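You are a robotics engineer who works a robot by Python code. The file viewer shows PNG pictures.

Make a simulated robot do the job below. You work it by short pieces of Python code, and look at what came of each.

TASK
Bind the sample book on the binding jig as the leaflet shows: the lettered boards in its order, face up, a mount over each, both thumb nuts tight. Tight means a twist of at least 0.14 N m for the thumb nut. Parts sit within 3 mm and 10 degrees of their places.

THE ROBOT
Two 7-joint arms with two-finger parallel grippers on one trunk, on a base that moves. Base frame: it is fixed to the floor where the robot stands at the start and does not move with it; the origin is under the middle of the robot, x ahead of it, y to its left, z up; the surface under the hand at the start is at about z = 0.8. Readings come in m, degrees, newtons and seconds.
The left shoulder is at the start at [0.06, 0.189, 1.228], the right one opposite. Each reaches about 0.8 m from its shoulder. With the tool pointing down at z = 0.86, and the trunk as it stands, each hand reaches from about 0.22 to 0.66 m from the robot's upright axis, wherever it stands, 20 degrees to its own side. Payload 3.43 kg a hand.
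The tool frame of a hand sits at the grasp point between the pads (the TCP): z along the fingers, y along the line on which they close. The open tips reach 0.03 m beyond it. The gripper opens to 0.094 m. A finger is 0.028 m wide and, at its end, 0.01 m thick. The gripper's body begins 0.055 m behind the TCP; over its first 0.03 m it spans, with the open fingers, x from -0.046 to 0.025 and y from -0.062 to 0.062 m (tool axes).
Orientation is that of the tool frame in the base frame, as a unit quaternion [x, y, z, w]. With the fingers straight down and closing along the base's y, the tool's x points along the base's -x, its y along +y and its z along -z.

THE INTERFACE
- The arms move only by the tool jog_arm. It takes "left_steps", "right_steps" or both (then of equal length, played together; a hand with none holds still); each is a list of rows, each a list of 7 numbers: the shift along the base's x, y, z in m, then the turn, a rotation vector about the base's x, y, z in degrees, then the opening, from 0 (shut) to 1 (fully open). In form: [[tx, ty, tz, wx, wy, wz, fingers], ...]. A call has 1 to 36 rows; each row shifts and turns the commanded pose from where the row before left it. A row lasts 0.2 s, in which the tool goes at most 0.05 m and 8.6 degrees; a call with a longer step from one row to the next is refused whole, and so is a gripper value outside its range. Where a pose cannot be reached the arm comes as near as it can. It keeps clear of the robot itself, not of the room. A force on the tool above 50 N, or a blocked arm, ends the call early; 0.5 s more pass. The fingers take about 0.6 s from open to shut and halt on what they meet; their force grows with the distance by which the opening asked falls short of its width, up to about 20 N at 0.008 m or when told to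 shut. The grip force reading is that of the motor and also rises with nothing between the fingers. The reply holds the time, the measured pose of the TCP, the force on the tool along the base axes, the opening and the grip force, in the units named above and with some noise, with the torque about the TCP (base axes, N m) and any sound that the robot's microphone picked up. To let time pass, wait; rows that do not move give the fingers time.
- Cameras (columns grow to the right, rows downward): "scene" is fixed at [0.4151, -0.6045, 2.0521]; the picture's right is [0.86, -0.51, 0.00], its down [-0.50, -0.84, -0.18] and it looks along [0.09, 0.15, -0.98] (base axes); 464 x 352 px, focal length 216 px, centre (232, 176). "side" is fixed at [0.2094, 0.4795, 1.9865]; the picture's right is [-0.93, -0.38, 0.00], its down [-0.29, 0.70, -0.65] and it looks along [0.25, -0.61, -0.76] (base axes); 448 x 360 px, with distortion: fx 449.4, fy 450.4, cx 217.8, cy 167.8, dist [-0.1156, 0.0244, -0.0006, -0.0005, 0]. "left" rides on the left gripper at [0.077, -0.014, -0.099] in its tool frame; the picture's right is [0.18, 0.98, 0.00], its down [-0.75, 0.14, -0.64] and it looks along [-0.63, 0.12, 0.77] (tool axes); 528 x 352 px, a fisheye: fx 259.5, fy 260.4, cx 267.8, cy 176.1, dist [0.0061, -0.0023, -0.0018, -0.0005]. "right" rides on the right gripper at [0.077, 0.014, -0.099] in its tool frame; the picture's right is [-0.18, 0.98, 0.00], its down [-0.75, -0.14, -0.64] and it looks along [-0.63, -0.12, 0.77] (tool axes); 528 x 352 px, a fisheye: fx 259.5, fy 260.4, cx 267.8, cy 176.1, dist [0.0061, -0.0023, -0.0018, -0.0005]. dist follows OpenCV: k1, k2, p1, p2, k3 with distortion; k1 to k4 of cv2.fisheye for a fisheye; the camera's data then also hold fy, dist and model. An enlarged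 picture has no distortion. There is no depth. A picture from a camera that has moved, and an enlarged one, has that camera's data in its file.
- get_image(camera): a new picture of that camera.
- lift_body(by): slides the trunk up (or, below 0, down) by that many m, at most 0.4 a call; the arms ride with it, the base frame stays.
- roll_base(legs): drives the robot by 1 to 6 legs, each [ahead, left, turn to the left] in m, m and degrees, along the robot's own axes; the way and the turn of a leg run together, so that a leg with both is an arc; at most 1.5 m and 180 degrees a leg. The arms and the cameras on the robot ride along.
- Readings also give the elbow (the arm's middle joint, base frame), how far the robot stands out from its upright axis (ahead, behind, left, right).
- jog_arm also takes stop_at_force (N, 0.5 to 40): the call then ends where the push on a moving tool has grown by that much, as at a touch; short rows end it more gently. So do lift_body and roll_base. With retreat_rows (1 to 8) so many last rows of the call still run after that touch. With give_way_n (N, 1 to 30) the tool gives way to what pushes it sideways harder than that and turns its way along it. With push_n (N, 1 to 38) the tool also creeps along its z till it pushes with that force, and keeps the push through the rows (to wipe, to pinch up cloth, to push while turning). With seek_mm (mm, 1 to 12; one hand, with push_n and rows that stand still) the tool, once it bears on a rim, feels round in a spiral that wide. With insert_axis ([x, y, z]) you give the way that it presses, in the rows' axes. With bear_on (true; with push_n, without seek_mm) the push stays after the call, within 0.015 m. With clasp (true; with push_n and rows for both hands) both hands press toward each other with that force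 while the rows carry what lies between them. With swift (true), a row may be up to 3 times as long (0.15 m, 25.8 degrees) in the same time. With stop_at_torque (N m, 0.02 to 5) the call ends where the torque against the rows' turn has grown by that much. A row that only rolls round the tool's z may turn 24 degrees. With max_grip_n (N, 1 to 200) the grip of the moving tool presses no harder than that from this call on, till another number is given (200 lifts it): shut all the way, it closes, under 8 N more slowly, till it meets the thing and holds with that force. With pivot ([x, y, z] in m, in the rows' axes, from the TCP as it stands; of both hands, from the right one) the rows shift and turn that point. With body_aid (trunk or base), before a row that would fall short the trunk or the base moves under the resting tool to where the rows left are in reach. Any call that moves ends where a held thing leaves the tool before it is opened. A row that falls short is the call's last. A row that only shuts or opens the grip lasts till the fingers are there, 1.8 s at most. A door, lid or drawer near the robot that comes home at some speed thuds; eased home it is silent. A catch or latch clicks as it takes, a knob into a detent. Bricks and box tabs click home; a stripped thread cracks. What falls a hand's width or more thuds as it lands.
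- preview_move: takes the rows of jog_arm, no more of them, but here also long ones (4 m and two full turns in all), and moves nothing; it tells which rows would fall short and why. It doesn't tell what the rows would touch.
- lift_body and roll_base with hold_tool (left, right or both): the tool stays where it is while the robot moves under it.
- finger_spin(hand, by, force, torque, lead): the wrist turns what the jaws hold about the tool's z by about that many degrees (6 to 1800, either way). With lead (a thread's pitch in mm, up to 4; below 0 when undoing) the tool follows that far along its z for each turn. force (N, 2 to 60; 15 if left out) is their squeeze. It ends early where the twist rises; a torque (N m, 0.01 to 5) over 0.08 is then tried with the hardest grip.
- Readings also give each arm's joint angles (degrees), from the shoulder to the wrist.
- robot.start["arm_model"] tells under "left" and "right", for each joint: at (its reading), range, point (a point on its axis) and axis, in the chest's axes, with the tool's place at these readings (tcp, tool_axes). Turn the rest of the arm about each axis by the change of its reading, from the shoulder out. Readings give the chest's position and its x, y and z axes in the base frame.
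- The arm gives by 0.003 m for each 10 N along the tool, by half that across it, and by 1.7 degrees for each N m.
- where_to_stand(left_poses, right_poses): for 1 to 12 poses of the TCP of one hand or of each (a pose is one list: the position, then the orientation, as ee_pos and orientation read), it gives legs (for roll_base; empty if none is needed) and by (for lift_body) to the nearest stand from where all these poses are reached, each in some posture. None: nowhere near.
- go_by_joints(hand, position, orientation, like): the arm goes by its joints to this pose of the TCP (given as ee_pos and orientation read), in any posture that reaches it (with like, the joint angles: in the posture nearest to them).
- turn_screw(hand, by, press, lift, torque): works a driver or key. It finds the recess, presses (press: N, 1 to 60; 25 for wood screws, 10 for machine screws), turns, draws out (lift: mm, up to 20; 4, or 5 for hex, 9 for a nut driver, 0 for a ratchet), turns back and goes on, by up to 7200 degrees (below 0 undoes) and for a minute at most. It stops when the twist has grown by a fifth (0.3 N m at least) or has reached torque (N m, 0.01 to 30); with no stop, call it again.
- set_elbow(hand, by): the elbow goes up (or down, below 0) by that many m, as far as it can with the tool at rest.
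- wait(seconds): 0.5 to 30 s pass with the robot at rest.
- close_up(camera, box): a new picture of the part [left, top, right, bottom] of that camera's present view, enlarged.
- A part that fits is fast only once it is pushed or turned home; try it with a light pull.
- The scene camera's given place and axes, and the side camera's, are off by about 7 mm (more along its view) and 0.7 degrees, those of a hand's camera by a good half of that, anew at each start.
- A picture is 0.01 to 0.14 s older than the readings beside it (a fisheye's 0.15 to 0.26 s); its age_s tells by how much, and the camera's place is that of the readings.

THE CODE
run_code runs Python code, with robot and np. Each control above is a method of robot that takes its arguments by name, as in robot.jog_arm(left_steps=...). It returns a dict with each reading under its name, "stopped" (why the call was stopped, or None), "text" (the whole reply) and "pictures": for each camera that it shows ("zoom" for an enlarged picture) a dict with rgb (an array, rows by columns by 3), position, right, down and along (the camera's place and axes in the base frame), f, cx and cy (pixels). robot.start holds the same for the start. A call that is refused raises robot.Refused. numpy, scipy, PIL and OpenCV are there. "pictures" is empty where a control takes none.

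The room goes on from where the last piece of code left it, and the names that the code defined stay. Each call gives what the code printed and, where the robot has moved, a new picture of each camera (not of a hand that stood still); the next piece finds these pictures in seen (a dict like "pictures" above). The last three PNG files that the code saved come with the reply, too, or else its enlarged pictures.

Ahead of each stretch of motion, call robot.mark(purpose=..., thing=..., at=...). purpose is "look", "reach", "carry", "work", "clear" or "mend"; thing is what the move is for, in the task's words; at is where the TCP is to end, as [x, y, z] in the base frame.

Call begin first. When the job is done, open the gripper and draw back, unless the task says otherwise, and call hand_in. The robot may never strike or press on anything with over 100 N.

Request:
begin()

```text
The code runs in /workdir/runs/start0.
t: 0.0
left_ee_pos: [0.3955, 0.1214, 1.0033]
left_orientation: [0.0, 1.0, 0.001, 0.0]
left_ft_force: [-1.0, 0.1, 0.0]
left_ft_torque: [-0.01, 0.0, 0.01]
left_opening: 0.094
left_gripper_force: 0.0
left_joint angles: [-11.2, 24.5, 25.4, 108.8, 0.0, 21.3, 11.2]
left_elbow: [0.2662, 0.1507, 1.4456]
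right_ee_pos: [0.3223, -0.433, 1.0596]
right_orientation: [0.001, 1.0, 0.001, 0.0]
right_ft_force: [-0.3, 0.2, 0.7]
right_ft_torque: [-0.02, -0.01, -0.04]
right_opening: 0.0939
right_gripper_force: 0.1
right_joint angles: [43.0, 17.5, 24.9, 104.6, 0.0, 33.1, -43.0]
right_elbow: [0.191, -0.3108, 1.4737]
trunk travel left (down, up): [-0.8, 0.19]
robot x, y, heading: [0.0007, -0.0014, -0.0]
stands out: [0.443, 0.23, 0.265, 0.495]
chest position: [0.0001, -0.0008, 1.2272]
chest axes: [[1.0, 0.0, -0.0013], [0.0, 1.0, 0.0009], [0.0013, -0.0009, 1.0]]
at 0 s; pictures: scene, right, left, side
```

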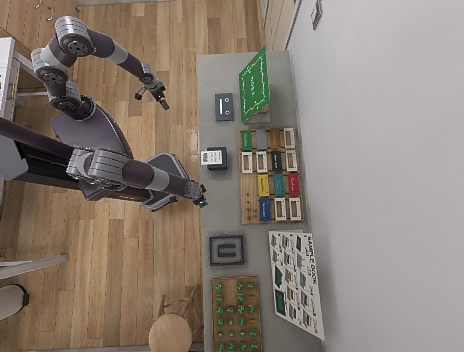

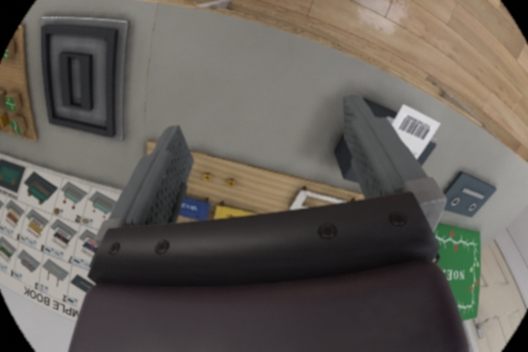

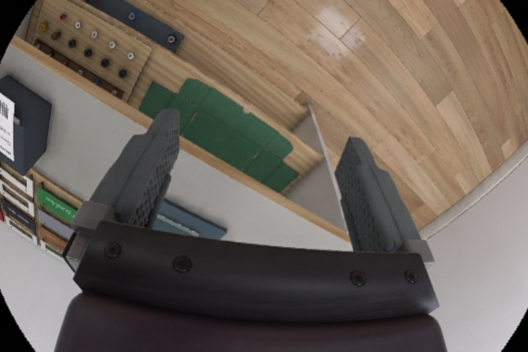

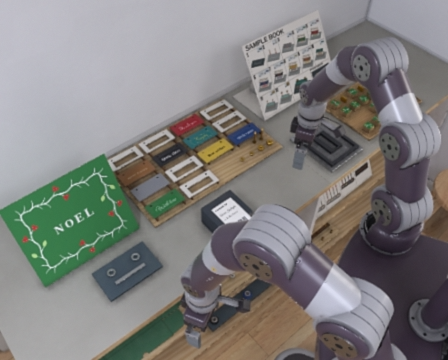

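```python
import json
print({k:(v if k not in('pictures','arm_model','text') else '') for k,v in robot.start.items()})
for c,p in robot.start['pictures'].items(): print(c,{k:(v if k!='rgb' else v.shape) for k,v in p.items()})
from PIL import Image
def cu(cam,box,name=None):
    r=robot.close_up(camera=cam,box=box)
    p=r['pictures']['zoom']
    if name: Image.fromarray(p['rgb']).save(name)
    return p
z1=cu('scene',[255,220,335,345],'a.png')
z2=cu('side',[235,5,340,125],'b.png')
z3=cu('scene',[232,120,312,232],'c.png')
print({k:(v if k!='rgb' else v.shape) for k,v in z1.items()})
```

```text
{'stopped': None, 'text': '', 't': 0.0, 'left_ee_pos': [0.3955, 0.1214, 1.0033], 'left_orientation': [0.0, 1.0, 0.001, 0.0], 'left_ft_force': [-1.0, 0.1, 0.0], 'left_ft_torque': [-0.01, 0.0, 0.01], 'left_opening': 0.094, 'left_gripper_force': 0.0, 'left_joint angles': [-11.2, 24.5, 25.4, 108.8, 0.0, 21.3, 11.2], 'left_elbow': [0.2662, 0.1507, 1.4456], 'right_ee_pos': [0.3223, -0.433, 1.0596], 'right_orientation': [0.001, 1.0, 0.001, 0.0], 'right_ft_force': [-0.3, 0.2, 0.7], 'right_ft_torque': [-0.02, -0.01, -0.04], 'right_opening': 0.0939, 'right_gripper_force': 0.1, 'right_joint angles': [43.0, 17.5, 24.9, 104.6, 0.0, 33.1, -43.0], 'right_elbow': [0.191, -0.3108, 1.4737], 'trunk travel left (down, up)': [-0.8, 0.19], 'robot x, y, heading': [0.0007, -0.0014, -0.0], 'stands out': [0.443, 0.23, 0.265, 0.495], 'chest position': [0.0001, -0.0008, 1.2272], 'chest axes': [[1.0, 0.0, -0.0013], [0.0, 1.0, 0.0009], [0.0013, -0.0009, 1.0]], 'pictures': '', 'arm_model': ''}
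scene {'position': array([ 0.4151, -0.6045,  2.0521]), 'right': array([ 0.8588, -0.5123,  0.    ]), 'down': array([-0.5041, -0.845 , -0.1784]), 'along': array([ 0.0914,  0.1532, -0.984 ]), 'f': 215.5, 'cx': 232.0, 'cy': 176.0, 'age_s': 0.087, 'rgb': (352, 464, 3)}
right {'position': array([ 0.2436, -0.4207,  1.1581]), 'right': array([ 0.1833,  0.9831, -0.0015]), 'down': array([ 0.7538, -0.1396,  0.6422]), 'along': array([ 0.631 , -0.1189, -0.7666]), 'f': 259.5, 'cx': 267.8, 'cy': 176.1, 'fy': 260.4, 'dist': array([ 0.0061, -0.0023, -0.0018, -0.0005]), 'model': 'fisheye', 'age_s': 0.187, 'rgb': (352, 528, 3)}
left {'position': array([0.3171, 0.1082, 1.1015]), 'right': array([-1.847e-01,  9.828e-01,  6.000e-04]), 'down': array([0.7541, 0.1412, 0.6415]), 'along': array([ 0.6304,  0.1189, -0.7671]), 'f': 259.5, 'cx': 267.8, 'cy': 176.1, 'fy': 260.4, 'dist': array([ 0.0061, -0.0023, -0.0018, -0.0005]), 'model': 'fisheye', 'age_s': 0.227, 'rgb': (352, 528, 3)}
side {'position': array([0.2094, 0.4795, 1.9865]), 'right': array([-0.9253, -0.3792,  0.    ]), 'down': array([-0.2866,  0.6994, -0.6547]), 'along': array([ 0.2483, -0.6058, -0.7559]), 'f': 449.4, 'cx': 217.8, 'cy': 167.8, 'fy': 450.4, 'dist': array([-0.1156,  0.0244, -0.0006, -0.0005,  0.    ]), 'model': 'radial', 'age_s': 0.071, 'rgb': (360, 448, 3)}
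{'position': array([ 0.4151, -0.6045,  2.0521]), 'right': array([ 0.8588, -0.5123,  0.    ]), 'down': array([-0.5041, -0.845 , -0.1784]), 'along': array([ 0.0914,  0.1532, -0.984 ]), 'f': 606.9, 'cx': 54.6, 'cy': -123.9, 'age_s': 0.087, 'rgb': (352, 464, 3)}
at 0 s; pictures: a.png, b.png, c.png
```

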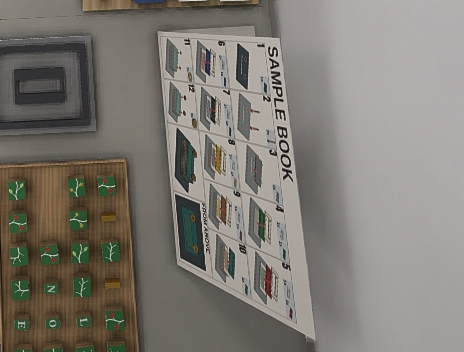

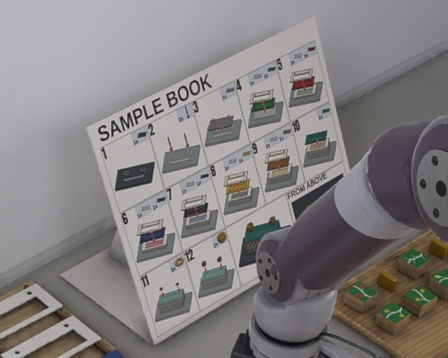

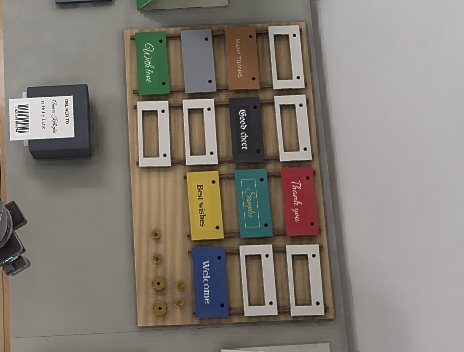

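```python
def up(p,name,s=2):
    im=Image.fromarray(p['rgb']); im=im.resize((im.width*s,im.height*s),Image.LANCZOS); im.save(name)
up(cu('side',[255,28,315,76]),'a.png')
up(cu('side',[275,18,335,66]),'b.png')
up(cu('side',[255,65,315,113]),'c.png')
```

```text
at 0 s; pictures: a.png, b.png, c.png
```

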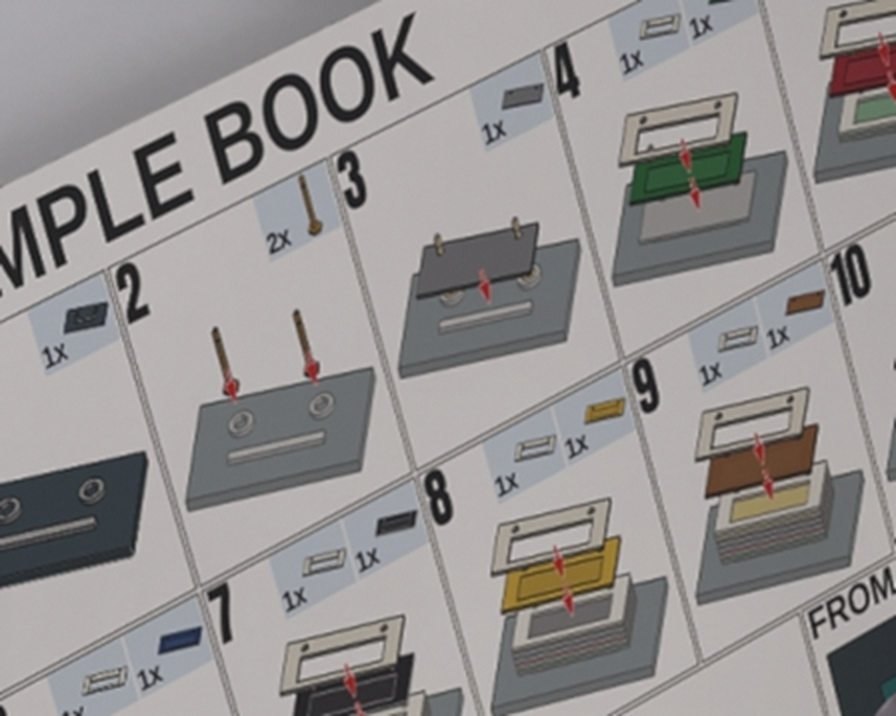

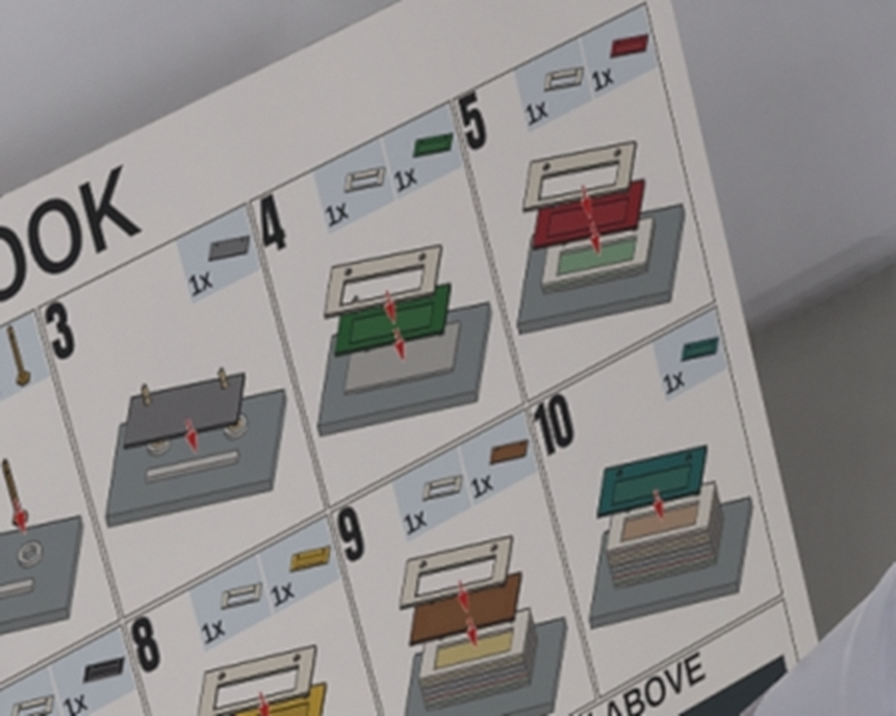

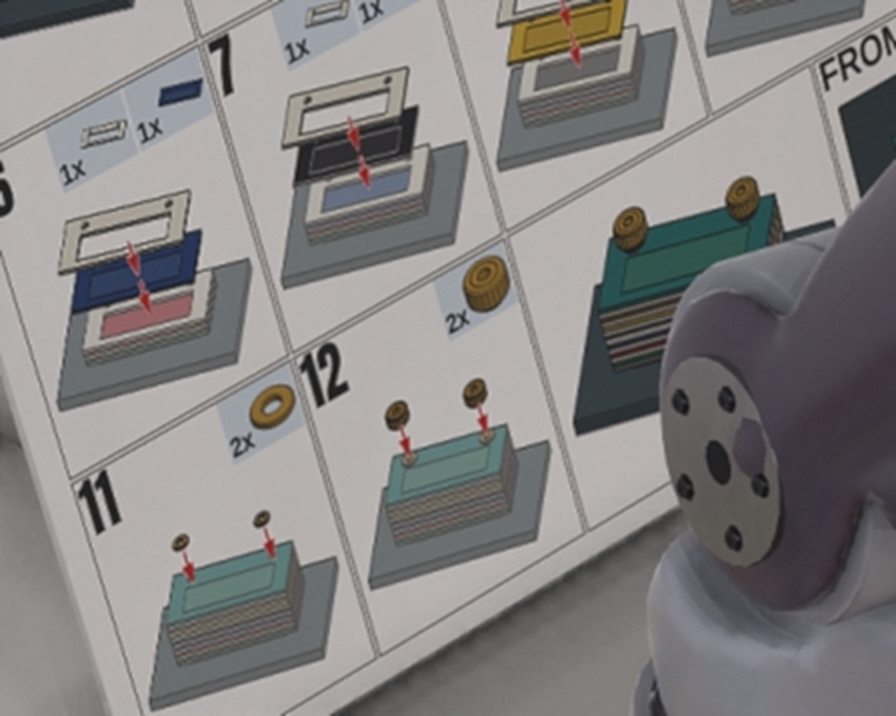

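```python
up(cu('side',[85,235,170,305]),'a.png')
up(cu('side',[228,130,283,174]),'b.png')
up(cu('scene',[236,184,280,228]),'c.png')
```

```text
at 0 s; pictures: a.png, b.png, c.png
```

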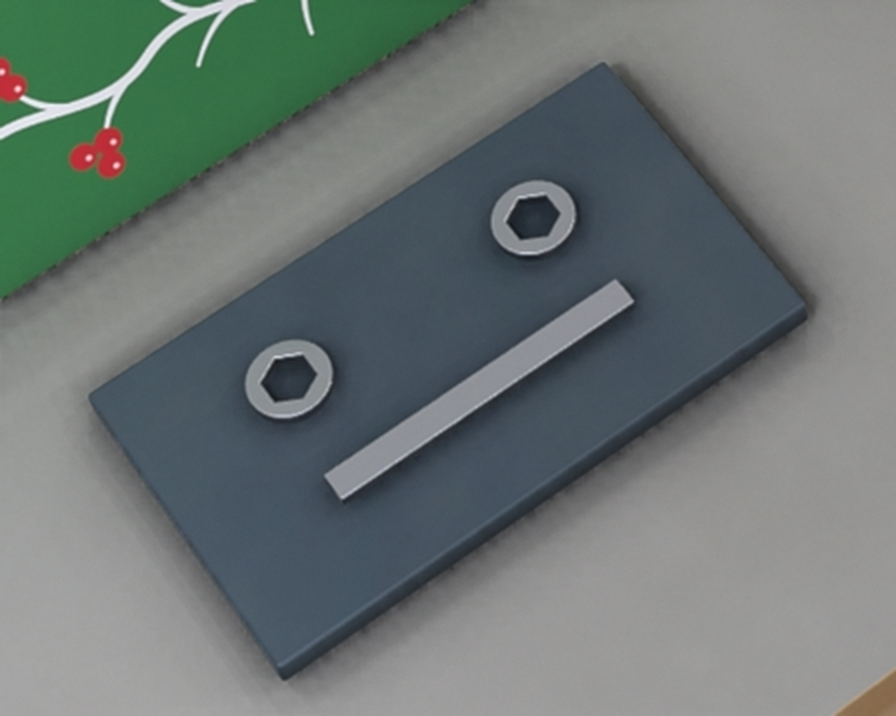

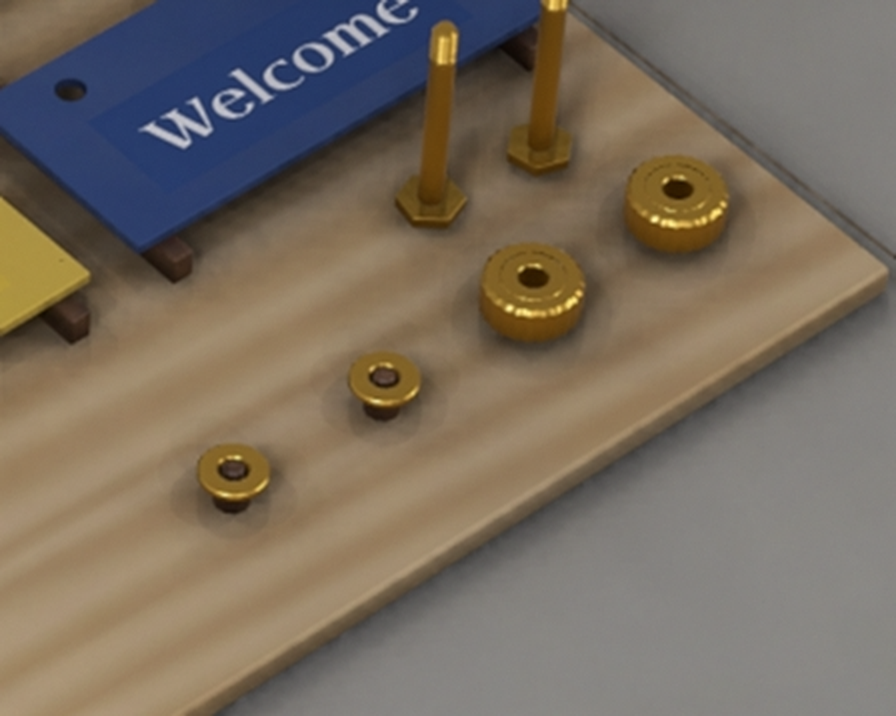

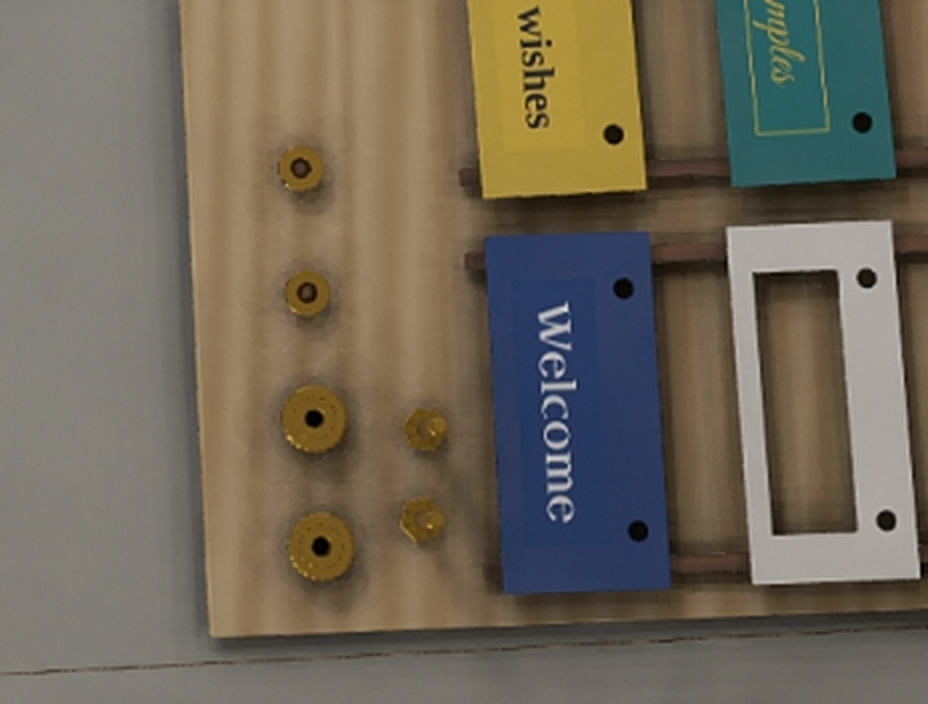

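```python
up(cu('scene',[202,88,246,126]),'a.png')
up(cu('side',[100,85,290,235]),'b.png')
up(cu('scene',[268,275,318,325]),'c.png')
```

```text
at 0 s; pictures: a.png, b.png, c.png
```

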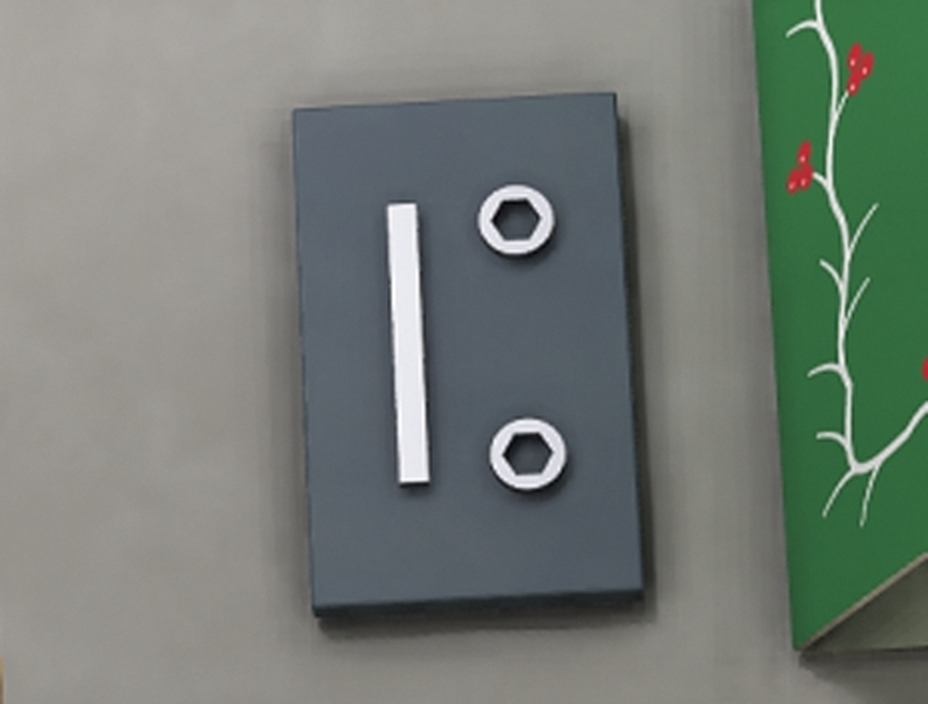

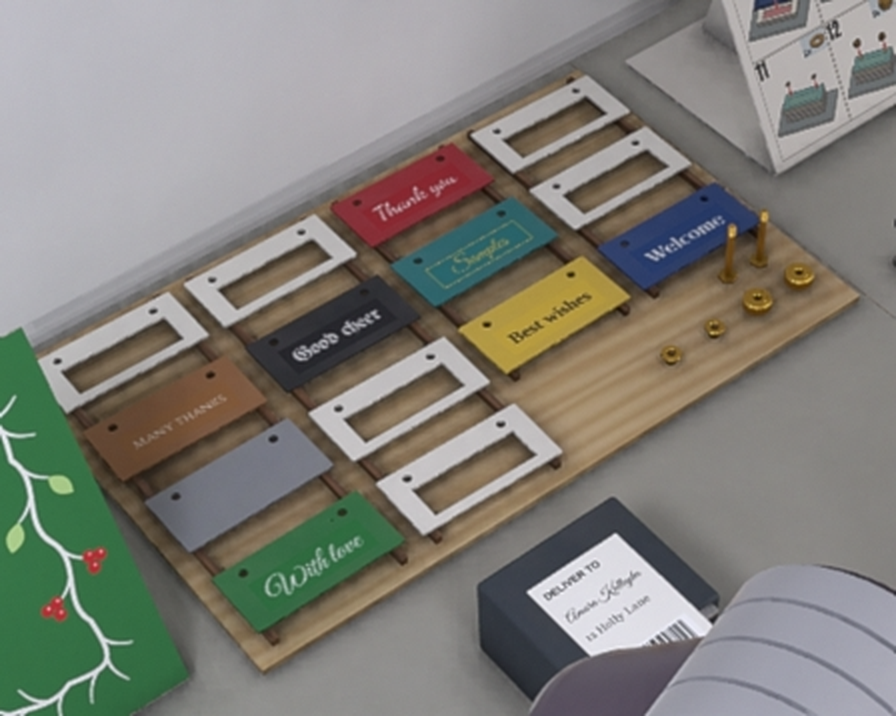

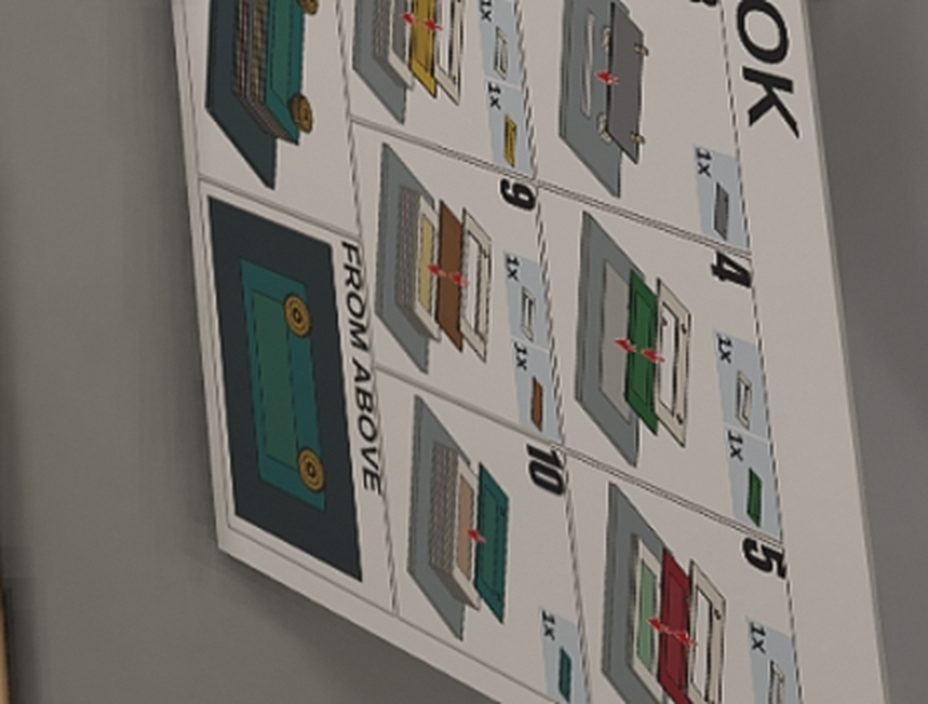

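```python
import cv2
from scipy.spatial.transform import Rotation as Rot
np.set_printoptions(precision=4,suppress=True,linewidth=160)
def ray(p,u,v):
    fy=p.get('fy',p['f'])
    if 'dist' in p and p.get('model'):
        K=np.array([[p['f'],0,p['cx']],[0,fy,p['cy']],[0,0,1.]])
        pt=np.array([[[u,v]]],float)
        if p['model']=='fisheye': x,y=cv2.fisheye.undistortPoints(pt,K,np.array(p['dist']))[0,0]
        else: x,y=cv2.undistortPoints(pt,K,np.array(p['dist']))[0,0]
    else: x,y=(u-p['cx'])/p['f'],(v-p['cy'])/fy
    d=np.array(p['along'])+x*np.array(p['right'])+y*np.array(p['down'])
    return np.array(p['position']),d/np.linalg.norm(d)
def proj(p,X):
    X=np.atleast_2d(X)-p['position']
    c=np.stack([X@p['right'],X@p['down'],X@p['along']],-1)
    fy=p.get('fy',p['f'])
    if 'dist' in p and p.get('model'):
        K=np.array([[p['f'],0,p['cx']],[0,fy,p['cy']],[0,0,1.]])
        if p['model']=='fisheye':
            r=np.hypot(c[:,0],c[:,1]); th=np.arctan2(r,c[:,2]); k=p['dist']
            td=th*(1+k[0]*th**2+k[1]*th**4+k[2]*th**6+k[3]*th**8)
            return np.stack([p['cx']+p['f']*td*c[:,0]/r,p['cy']+fy*td*c[:,1]/r],-1)
        return cv2.projectPoints(c,np.zeros(3),np.zeros(3),K,np.array(p['dist']))[0][:,0]
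    return np.stack([p['cx']+p['f']*c[:,0]/c[:,2],p['cy']+fy*c[:,1]/c[:,2]],-1)
def onz(r,z): o,d=r; return o+d*(z-o[2])/d[2]
def tri(rays):
    A=np.zeros((3,3));b=np.zeros(3)
    for o,d in rays:
        M=np.eye(3)-np.outer(d,d);A+=M;b+=M@o
    X=np.linalg.solve(A,b)
    return X,[np.linalg.norm(np.cross(X-o,d)) for o,d in rays]
def r2(p,u,v,s=2): return ray(p,(u+.5)/s-.5,(v+.5)/s-.5)
Zs_j=cu('side',[85,235,170,305]); Zs_n=cu('side',[228,130,283,174]); Zc_n=cu('scene',[236,184,280,228]); Zc_j=cu('scene',[202,88,246,126])
print({k:(v if k!='rgb' else v.shape) for k,v in Zs_j.items()})
pairs={'sockL':(Zs_j,289,378,Zc_j,516,219),'sockR':(Zs_j,533,217,Zc_j,528,454),
'jigFL':(Zs_j,90,398,Zc_j,615,93),'jigFR':(Zs_j,605,63,Zc_j,641,590),'jigNL':(Zs_j,281,665,Zc_j,293,110),'jigNR':(Zs_j,807,303,Zc_j,313,607),
'barNL':(Zs_j,343,498,Zc_j,387,204),'barFR':(Zs_j,617,280,Zc_j,429,481),
'w1':(Zs_n,233,470,Zc_n,300,168),'w2':(Zs_n,384,377,Zc_n,307,292),'n1':(Zs_n,533,277,Zc_n,314,418),'n2':(Zs_n,678,187,Zc_n,321,546),
'blueHL':(Zs_n,70,89,Zc_n,624,288),'blueNL':(Zs_n,139,247,Zc_n,484,237),'trayNR':(Zs_n,887,268,Zc_n,211,636),'p1top':(Zs_n,445,25,Zc_n,435,430),'p1base':(Zs_n,431,198,Zc_n,425,430)}
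for k,(a,u,v,b,u2,v2) in pairs.items(): print(k,*tri([r2(a,u,v),r2(b,u2,v2)]))
print(robot.start['arm_model'])
```

```text
{'position': array([0.2094, 0.4795, 1.9865]), 'right': array([-0.9253, -0.3792,  0.    ]), 'down': array([-0.2866,  0.6994, -0.6547]), 'along': array([ 0.2483, -0.6058, -0.7559]), 'f': 2218.6, 'cx': 677.1, 'cy': -332.4, 'age_s': 0.071, 'rgb': (358, 448, 3)}
sockL [0.7442 0.0233 0.8011] [np.float64(0.008772121707476804), np.float64(0.008772121707476453)]
sockR [ 0.7046 -0.0516  0.7994] [np.float64(0.008669160722504975), np.float64(0.008669160722504938)]
jigFL [0.7983 0.0488 0.7953] [np.float64(0.00931098724930931), np.float64(0.009310987249309328)]
jigFR [ 0.7133 -0.1106  0.7933] [np.float64(0.009007929091471483), np.float64(0.009007929091471543)]
jigNL [0.7009 0.0996 0.7969] [np.float64(0.008267731565823602), np.float64(0.008267731565823635)]
jigNR [ 0.6162 -0.0594  0.794 ] [np.float64(0.008383604944604692), np.float64(0.008383604944604602)]
barNL [0.7095 0.0505 0.8014] [np.float64(0.008599562642310992), np.float64(0.008599562642311166)]
barFR [ 0.6712 -0.0426  0.7988] [np.float64(0.00873646337671618), np.float64(0.008736463376716219)]
w1 [ 0.5462 -0.5513  0.7902] [np.float64(0.008994082080575222), np.float64(0.008994082080575429)]
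w2 [ 0.5248 -0.591   0.7893] [np.float64(0.008979571734009654), np.float64(0.008979571734009524)]
n1 [ 0.5032 -0.6308  0.7913] [np.float64(0.008839470928865577), np.float64(0.008839470928865447)]
n2 [ 0.4817 -0.6708  0.7906] [np.float64(0.008760762647373405), np.float64(0.008760762647373304)]
blueHL [ 0.6234 -0.649   0.79  ] [np.float64(0.010067173726227788), np.float64(0.010067173726227842)]
blueNL [ 0.59   -0.6072  0.7904] [np.float64(0.009535054807067041), np.float64(0.009535054807067294)]
trayNR [ 0.4322 -0.6783  0.7758] [np.float64(0.008276705978778949), np.float64(0.008276705978778862)]
p1top [ 0.5346 -0.6548  0.8372] [np.float64(0.007879499202069677), np.float64(0.007879499202069883)]
p1base [ 0.536  -0.6555  0.7809] [np.float64(0.009313725546266449), np.float64(0.009313725546266556)]
{'left': {'at': [-11.19, 24.45, 25.4, 108.78, -0.02, 21.34, 11.21], 'range': [[-129.0, 129.0], [-18.0, 155.0], [-26.0, 95.0], [2.0, 147.0], [-164.0, 164.0], [-115.0, 55.0], [-172.0, 172.0]], 'point': [[0.0585, 0.1899, -0.0997], [0.0584, 0.1899, 0.0003], [0.1226, 0.1773, 0.1449], [0.2635, 0.1495, 0.221], [0.3262, 0.1371, 0.1531], [0.3922, 0.1239, -0.0181], [0.3923, 0.1238, -0.0881]], 'axis': [[-0.0013, 0.0009, 1.0], [0.1941, 0.981, -0.0006], [0.1941, 0.981, -0.0006], [0.1941, 0.981, -0.0006], [-0.3586, 0.0715, 0.9307], [0.1944, 0.9809, -0.0005], [-0.0018, 0.0009, 1.0]], 'slides': [False, False, False, False, False, False, False], 'tcp': [0.3926, 0.1237, -0.2231], 'tool_axes': [[-1.0, 0.0, -0.0018], [0.0, 1.0, -0.0009], [0.0018, -0.0009, -1.0]]}, 'right': {'at': [43.02, 17.5, 24.88, 104.56, 0.02, 33.06, -43.03], 'range': [[-129.0, 129.0], [-18.0, 155.0], [-26.0, 95.0], [2.0, 147.0], [-164.0, 164.0], [-115.0, 55.0], [-172.0, 172.0]], 'point': [[0.0585, -0.1878, -0.0993], [0.0584, -0.1877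, 0.0007], [0.0931, -0.2202, 0.1521], [0.1899, -0.3105, 0.2462], [0.2458, -0.3626, 0.1928], [0.3193, -0.4312, 0.0388], [0.3195, -0.4313, -0.0312]], 'axis': [[0.0013, -0.0009, -1.0], [0.6822, 0.7311, 0.0002], [0.6822, 0.7311, 0.0002], [0.6822, 0.7311, 0.0002], [0.4, -0.373, -0.8372], [0.6825, 0.7309, 0.0005], [0.0016, -0.0008, -1.0]], 'slides': [False, False, False, False, False, False, False], 'tcp': [0.3197, -0.4314, -0.1662], 'tool_axes': [[-1.0, 0.0, -0.0016], [0.0, 1.0, -0.0008], [0.0016, -0.0008, -1.0]]}}
at 0 s; pictures: 015_zoom.png, 016_zoom.png, 017_zoom.png
```

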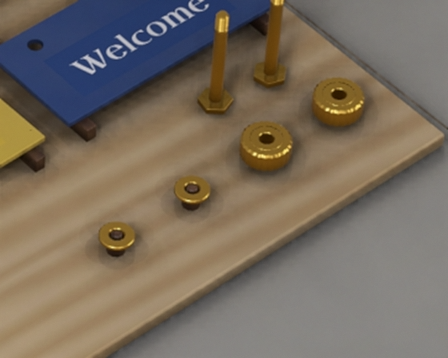

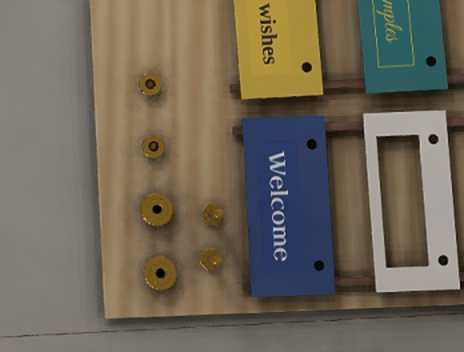

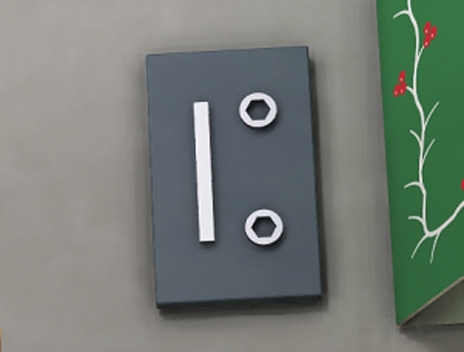

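```python
TH=np.radians(-28.0)
U=np.array([np.cos(TH),np.sin(TH),0]);V=np.array([-np.sin(TH),np.cos(TH),0]);Zv=np.array([0,0,1.])
def b2w(u,v,z): return U*u+V*v+Zv*z
def w2b(X): X=np.asarray(X); return np.array([X@U,X@V,X[...,2]]).T
Zc_all=cu('scene',[130,40,330,240])
def ortho(p,z,u0,u1,v0,v1,res):
    us=np.arange(u1,u0,-res); vs=np.arange(v1,v0,-res)
    vv,uu=np.meshgrid(vs,us)
    X=uu[...,None]*U+vv[...,None]*V+z*Zv
    q=proj(p,X.reshape(-1,3)).reshape(*uu.shape,2).astype(np.float32)
    return cv2.remap(p['rgb'],q[...,0],q[...,1],cv2.INTER_CUBIC)
def grid(im,u1,v1,res,step=0.1):
    im=im.copy()
    for u in np.arange(-1,2,step):
        r=int(round((u1-u)/res))
        if 0<=r<im.shape[0]: im[r,::3]=(255,0,0); cv2.putText(im,'%.2f'%u,(2,r-2),0,0.45,(255,0,0),1)
    for v in np.arange(-1,2,step):
        c=int(round((v1-v)/res))
        if 0<=c<im.shape[1]: im[::3,c]=(255,0,0); cv2.putText(im,'%.2f'%v,(c+2,12),0,0.45,(255,0,0),1)
    return im
im=ortho(Zc_all,0.787,0.4,1.15,-0.5,0.7,0.001)
Image.fromarray(grid(im,1.15,0.7,0.001)).save('a.png')
up(cu('scene',[0,0,240,240]),'b.png')
up(cu('side',[0,120,240,360]),'c.png')
```

```text
at 0 s; pictures: a.png, b.png, c.png
```

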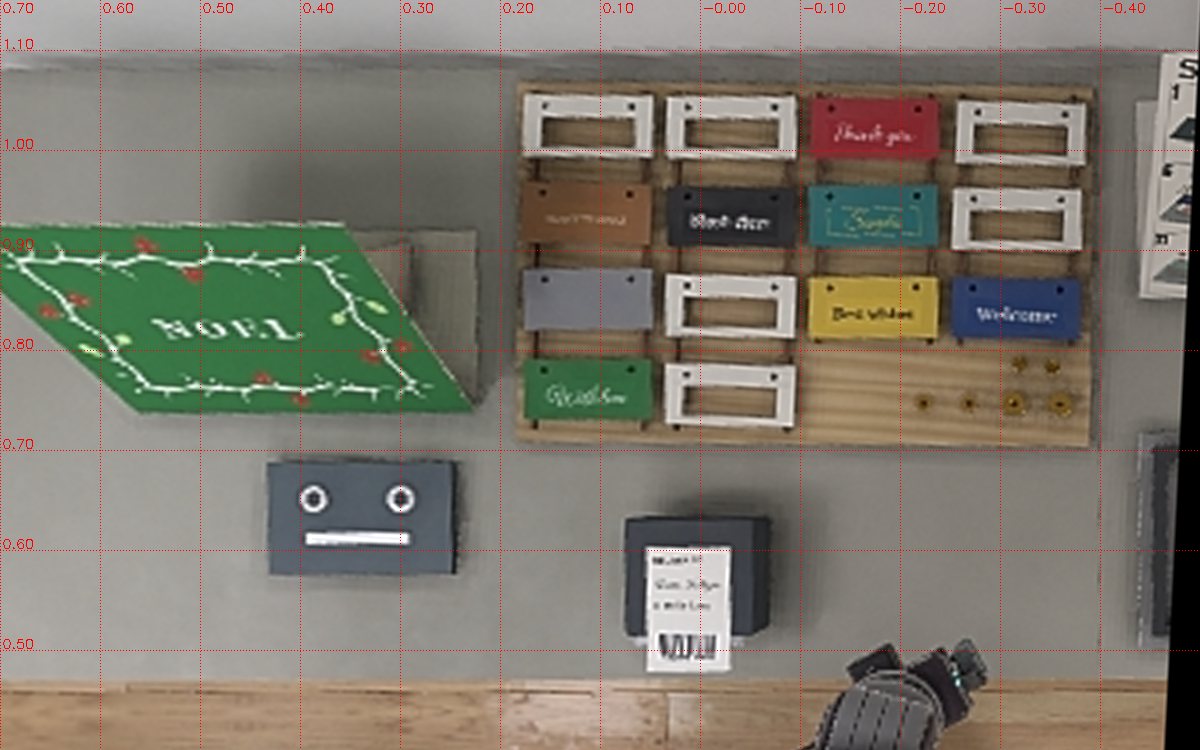

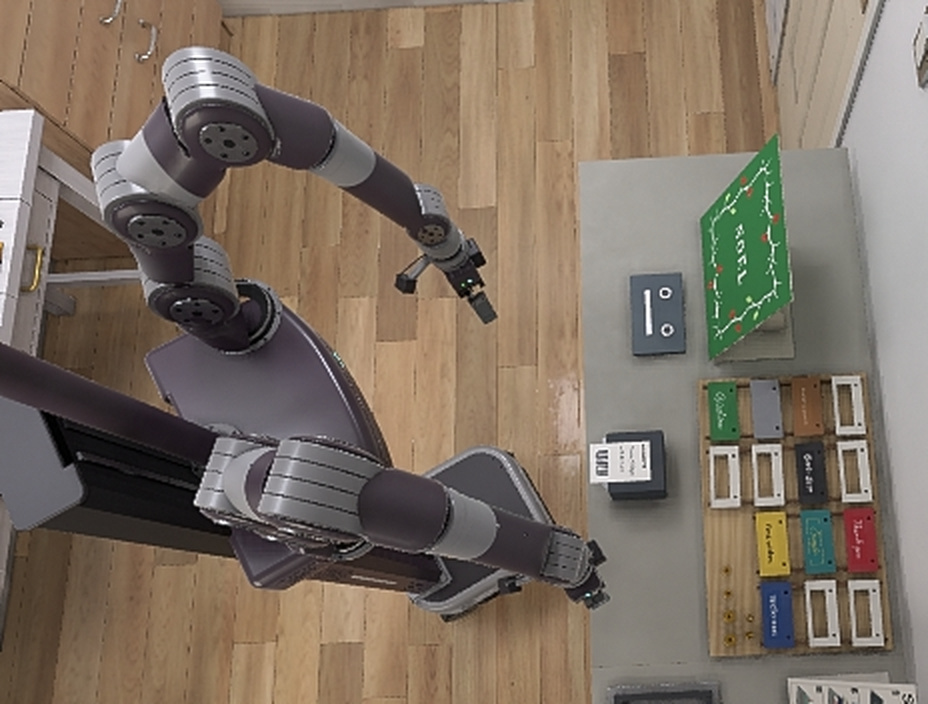

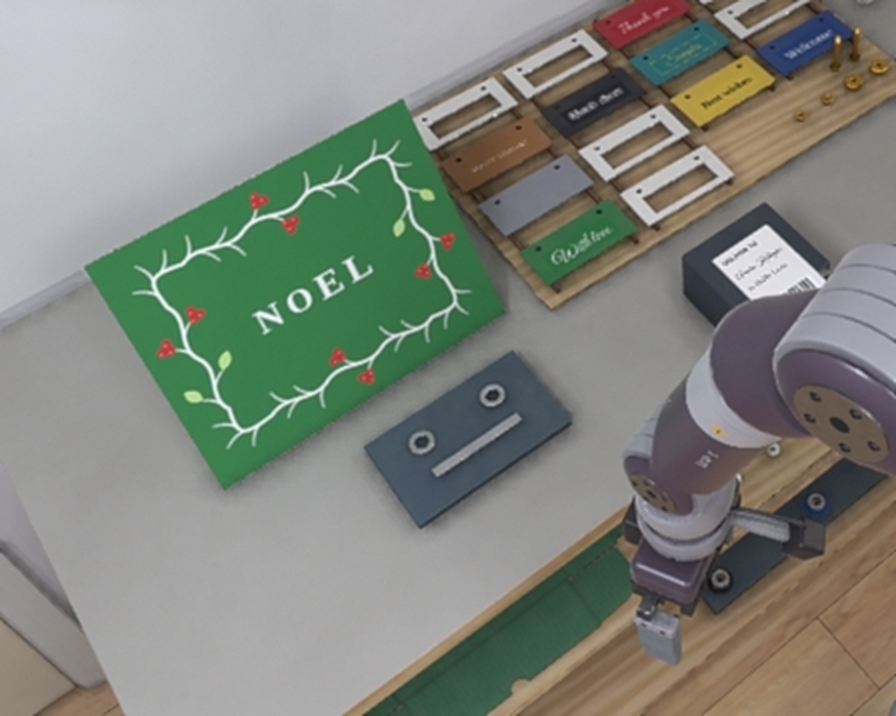

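```python
def Rtool(yaw):  # tool down, tool x pointing at bench angle yaw (deg from U, ccw)
    a=TH+np.radians(yaw); x=np.array([np.cos(a),np.sin(a),0]); z=np.array([0,0,-1.]); return np.stack([x,np.cross(z,x),z],1)
def pose(u,v,z,yaw): return list(b2w(u,v,z))+list(Rot.from_matrix(Rtool(yaw)).as_quat())
def ws(**k):
    r=robot.where_to_stand(**k); print(r['text'] if 'text' in r else r)
z=0.815
ws(left_poses=[pose(.625,.335,z,90),pose(.625,.335,z+.09,90),pose(1.02,.11,z,90),pose(1.02,-.03,z,90),pose(.76,.11,z,90)])
ws(left_poses=[pose(.625,.335,z,90),pose(1.02,.11,z,90),pose(1.02,-.32,z,90),pose(.75,-.36,z,90)])
ws(right_poses=[pose(.625,.335,z,90),pose(1.02,.11,z,90),pose(1.02,-.32,z,90),pose(.75,-.36,z,90)])
ws(left_poses=[pose(.625,.335,z,90),pose(1.02,.11,z,90),pose(1.02,-.03,z,90)],right_poses=[pose(.625,.335,z,90),pose(1.02,-.32,z,90),pose(.75,-.36,z,90)])
Zc_r=cu('scene',[0,0,240,240])
for zz in (0.1,0.2,0.3):
    print(zz,[onz(r2(Zc_r,*q),zz) for q in [(490,448),(560,535),(425,478),(440,610)]])
up(cu('scene',[125,140,205,220]),'a.png')
up(cu('side',[150,220,330,360]),'b.png')
up(cu('side',[290,130,448,360]),'c.png')
```

```text
legs: None
by: None
legs: None
by: None
legs: None
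by: None
legs: None
by: None
0.1 [array([0.1856, 0.2047, 0.1   ]), array([ 0.242 , -0.1568,  0.1   ]), array([-0.0375,  0.2229,  0.1   ]), array([-0.1849, -0.172 ,  0.1   ])]
0.2 [array([0.1973, 0.1633, 0.2   ]), array([ 0.2509, -0.1797,  0.2   ]), array([-0.0144,  0.1805,  0.2   ]), array([-0.1541, -0.1941,  0.2   ])]
0.3 [array([0.2091, 0.1218, 0.3   ]), array([ 0.2598, -0.2026,  0.3   ]), array([0.0088, 0.1382, 0.3   ]), array([-0.1234, -0.2163,  0.3   ])]
at 0 s; pictures: scene, side, a.png, b.png, c.png
```

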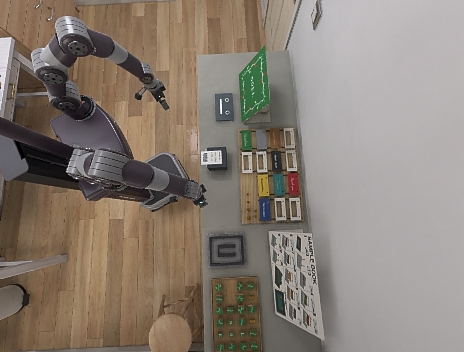

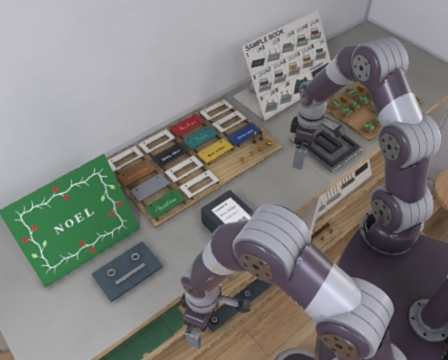

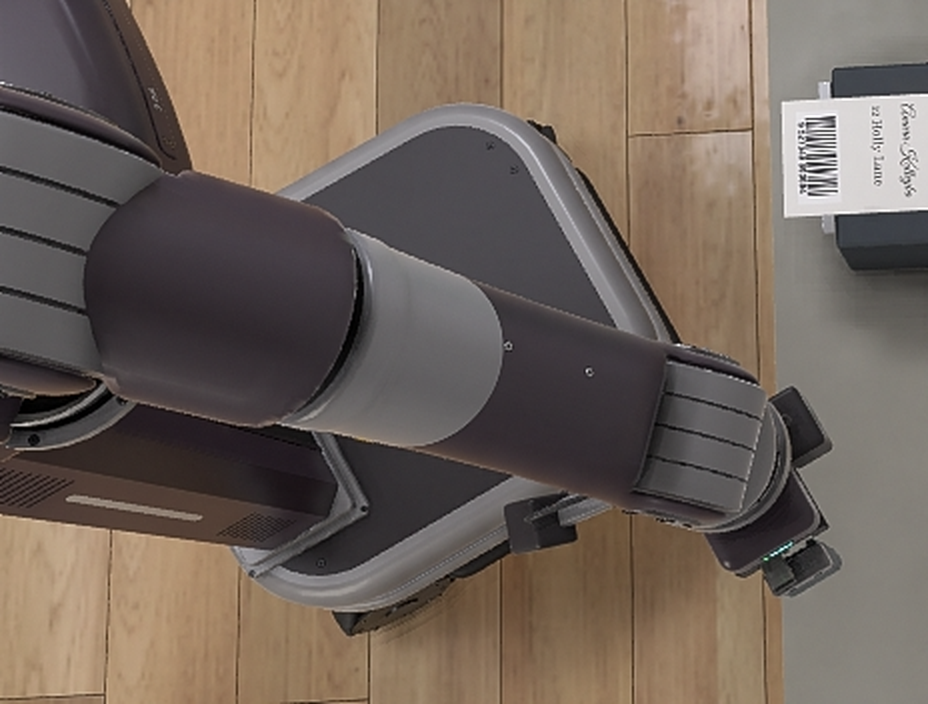

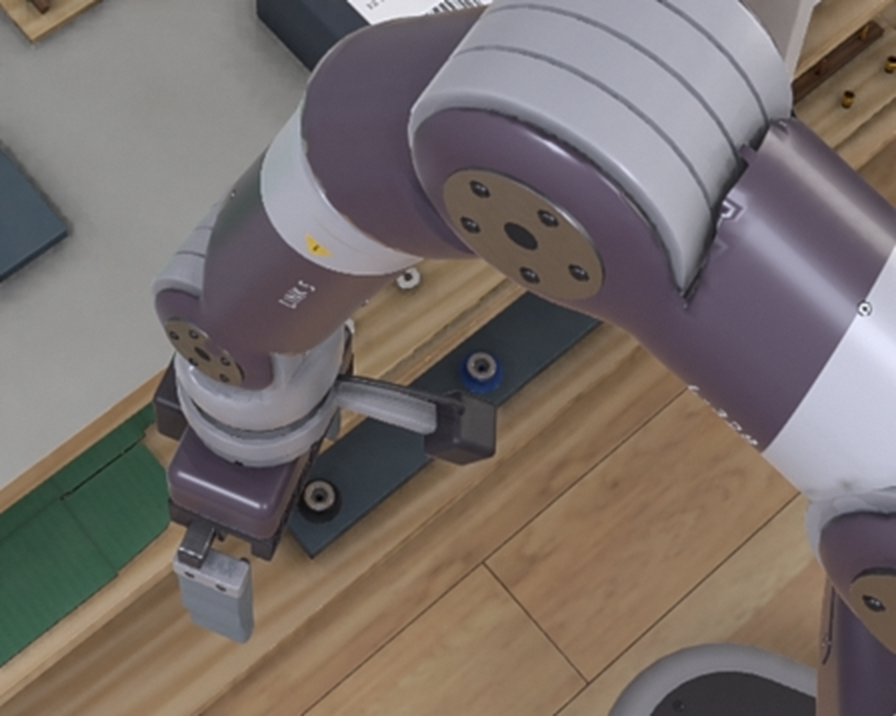

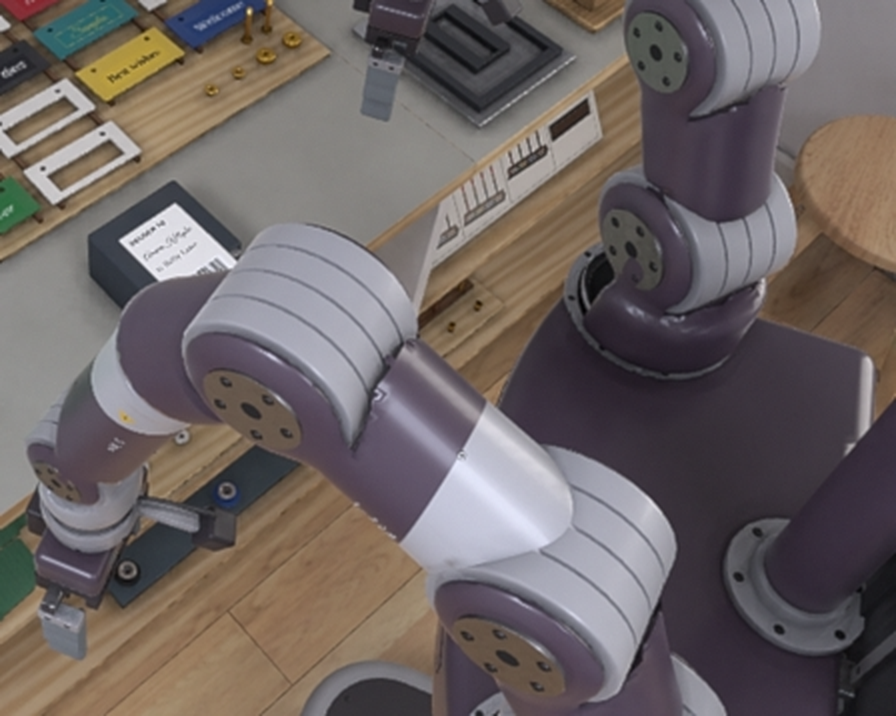

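```python
def ws(**k):
    r=robot.where_to_stand(**k); 
    legs=r.get('legs'); 
    if legs is None: print(None, r['text'][:200].replace('\n',' ')); return
    x=np.array(CUR[:2],float);h=np.radians(CUR[2])
    for a,l,t in legs:
        t=np.radians(t)
        x=x+np.array([[np.cos(h),-np.sin(h)],[np.sin(h),np.cos(h)]])@np.array([a,l]);h+=t
    print(legs,r.get('by'),'-> uv',w2b(np.r_[x,0])[:2],'head',np.degrees(h-TH))
CUR=[0,0,0]
for u in (0.76,0.85,0.9,0.935,0.96,0.99,1.02):
  for v in (0.11,-0.03,-0.32):
    print(u,v,end=' L ');ws(left_poses=[pose(u,v,z,90)])
    print(u,v,end=' R ');ws(right_poses=[pose(u,v,z,90)])
```

```text
0.76 0.11 L [[0.15, -0.15, 0.0], [0.0, 0.0, -30.0]] -0.2 -> uv [ 0.2029 -0.062 ] head -1.9999999999999964
0.76 0.11 R [[0.225, 0.075, 0.0]] -0.1 -> uv [0.1635 0.1719] head 28.0
0.76 -0.03 L [[0.075, -0.15, 0.0], [0.0, 0.0, -60.0]] -0.2 -> uv [ 0.1366 -0.0972] head -31.999999999999993
0.76 -0.03 R [[0.15, -0.075, 0.0]] -0.1 -> uv [0.1677 0.0042] head 28.0
0.76 -0.32 L [[0.075, -0.225, 0.0], [0.0, 0.0, -90.0]] -0.1 -> uv [ 0.1719 -0.1635] head -62.0
0.76 -0.32 R [[0.075, -0.15, 0.0], [0.0, 0.0, 15.0]] -0.2 -> uv [ 0.1366 -0.0972] head 43.0
0.85 0.11 L [[0.15, -0.075, 0.0], [0.0, 0.0, -90.0]] -0.2 -> uv [0.1677 0.0042] head -62.0
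0.85 0.11 R [[0.225, -0.075, 0.0], [0.0, 0.0, 60.0]] 0.0 -> uv [0.2339 0.0394] head 88.0
0.85 -0.03 L [[0.15, -0.075, 0.0], [0.0, 0.0, -90.0]] -0.2 -> uv [0.1677 0.0042] head -62.0
0.85 -0.03 R [[0.15, -0.075, 0.0], [0.0, 0.0, 30.0]] -0.2 -> uv [0.1677 0.0042] head 58.00000000000001
0.85 -0.32 L [[0.0, -0.375, 0.0], [0.0, 0.0, -90.0]] -0.2 -> uv [ 0.1761 -0.3311] head -62.0
0.85 -0.32 R [[0.075, -0.225, 0.0], [0.0, 0.0, 30.0]] -0.2 -> uv [ 0.1719 -0.1635] head 58.00000000000001
0.9 0.11 L [[0.15, -0.075, 0.0], [0.0, 0.0, -90.0]] -0.2 -> uv [0.1677 0.0042] head -62.0
0.9 0.11 R [[0.225, -0.075, 0.0], [0.0, 0.0, 60.0]] -0.2 -> uv [0.2339 0.0394] head 88.0
0.9 -0.03 L [[0.15, -0.075, 0.0], [0.0, 0.0, -90.0]] -0.2 -> uv [0.1677 0.0042] head -62.0
0.9 -0.03 R [[0.15, -0.225, 0.0], [0.0, 0.0, 60.0]] -0.1 -> uv [ 0.2381 -0.1282] head 88.0
0.9 -0.32 L [[0.0, -0.375, 0.0], [0.0, 0.0, -90.0]] -0.2 -> uv [ 0.1761 -0.3311] head -62.0
0.9 -0.32 R [[0.075, -0.375, 0.0], [0.0, 0.0, 60.0]] -0.2 -> uv [ 0.2423 -0.2959] head 88.0
0.935 0.11 L None legs: None by: None
0.935 0.11 R [[0.225, -0.075, 0.0], [0.0, 0.0, 60.0]] -0.2 -> uv [0.2339 0.0394] head 88.0
0.935 -0.03 L None legs: None by: None
0.935 -0.03 R [[0.15, -0.225, 0.0], [0.0, 0.0, 60.0]] -0.1 -> uv [ 0.2381 -0.1282] head 88.0
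0.935 -0.32 L None legs: None by: None
0.935 -0.32 R [[0.075, -0.375, 0.0], [0.0, 0.0, 60.0]] -0.2 -> uv [ 0.2423 -0.2959] head 88.0
0.96 0.11 L None legs: None by: None
0.96 0.11 R [[0.225, -0.075, 0.0], [0.0, 0.0, 60.0]] -0.2 -> uv [0.2339 0.0394] head 88.0
0.96 -0.03 L None legs: None by: None
0.96 -0.03 R [[0.15, -0.225, 0.0], [0.0, 0.0, 60.0]] -0.1 -> uv [ 0.2381 -0.1282] head 88.0
0.96 -0.32 L None legs: None by: None
0.96 -0.32 R [[0.075, -0.375, 0.0], [0.0, 0.0, 60.0]] -0.2 -> uv [ 0.2423 -0.2959] head 88.0
0.99 0.11 L None legs: None by: None
0.99 0.11 R None legs: None by: None
0.99 -0.03 L None legs: None by: None
0.99 -0.03 R None legs: None by: None
0.99 -0.32 L None legs: None by: None
0.99 -0.32 R None legs: None by: None
1.02 0.11 L None legs: None by: None
1.02 0.11 R None legs: None by: None
1.02 -0.03 L None legs: None by: None
1.02 -0.03 R None legs: None by: None
1.02 -0.32 L None legs: None by: None
1.02 -0.32 R None legs: None by: None
at 0 s; pictures: scene, side
```

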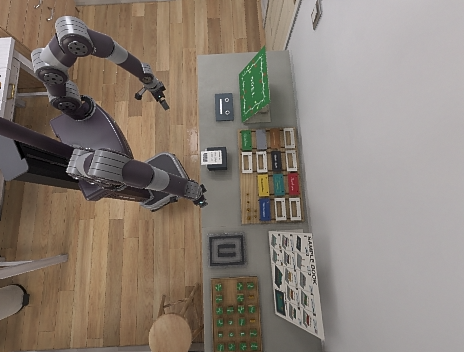

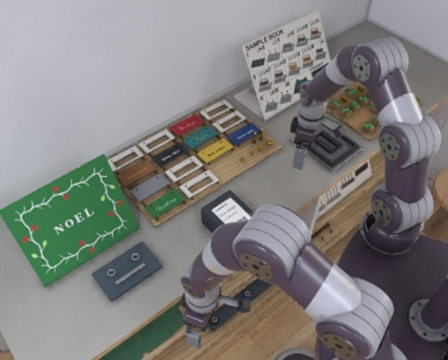

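```python
ZL1=cu('left',[0,0,360,240]); up(ZL1,'a.png')
Zs_sh=cu('side',[90,200,300,360]); up(Zs_sh,'b.png')
ZR1=cu('right',[100,0,528,285]); up(ZR1,'c.png')
print({k:(v if k!='rgb' else v.shape) for k,v in ZL1.items()})
```

```text
{'position': array([0.3171, 0.1082, 1.1015]), 'right': array([-0.1847,  0.9828,  0.0006]), 'down': array([0.7541, 0.1412, 0.6415]), 'along': array([ 0.6304,  0.1189, -0.7671]), 'f': 204.0, 'cx': 437.3, 'cy': 437.3, 'age_s': 0.227, 'rgb': (528, 528, 3)}
at 0 s; pictures: a.png, b.png, c.png
```

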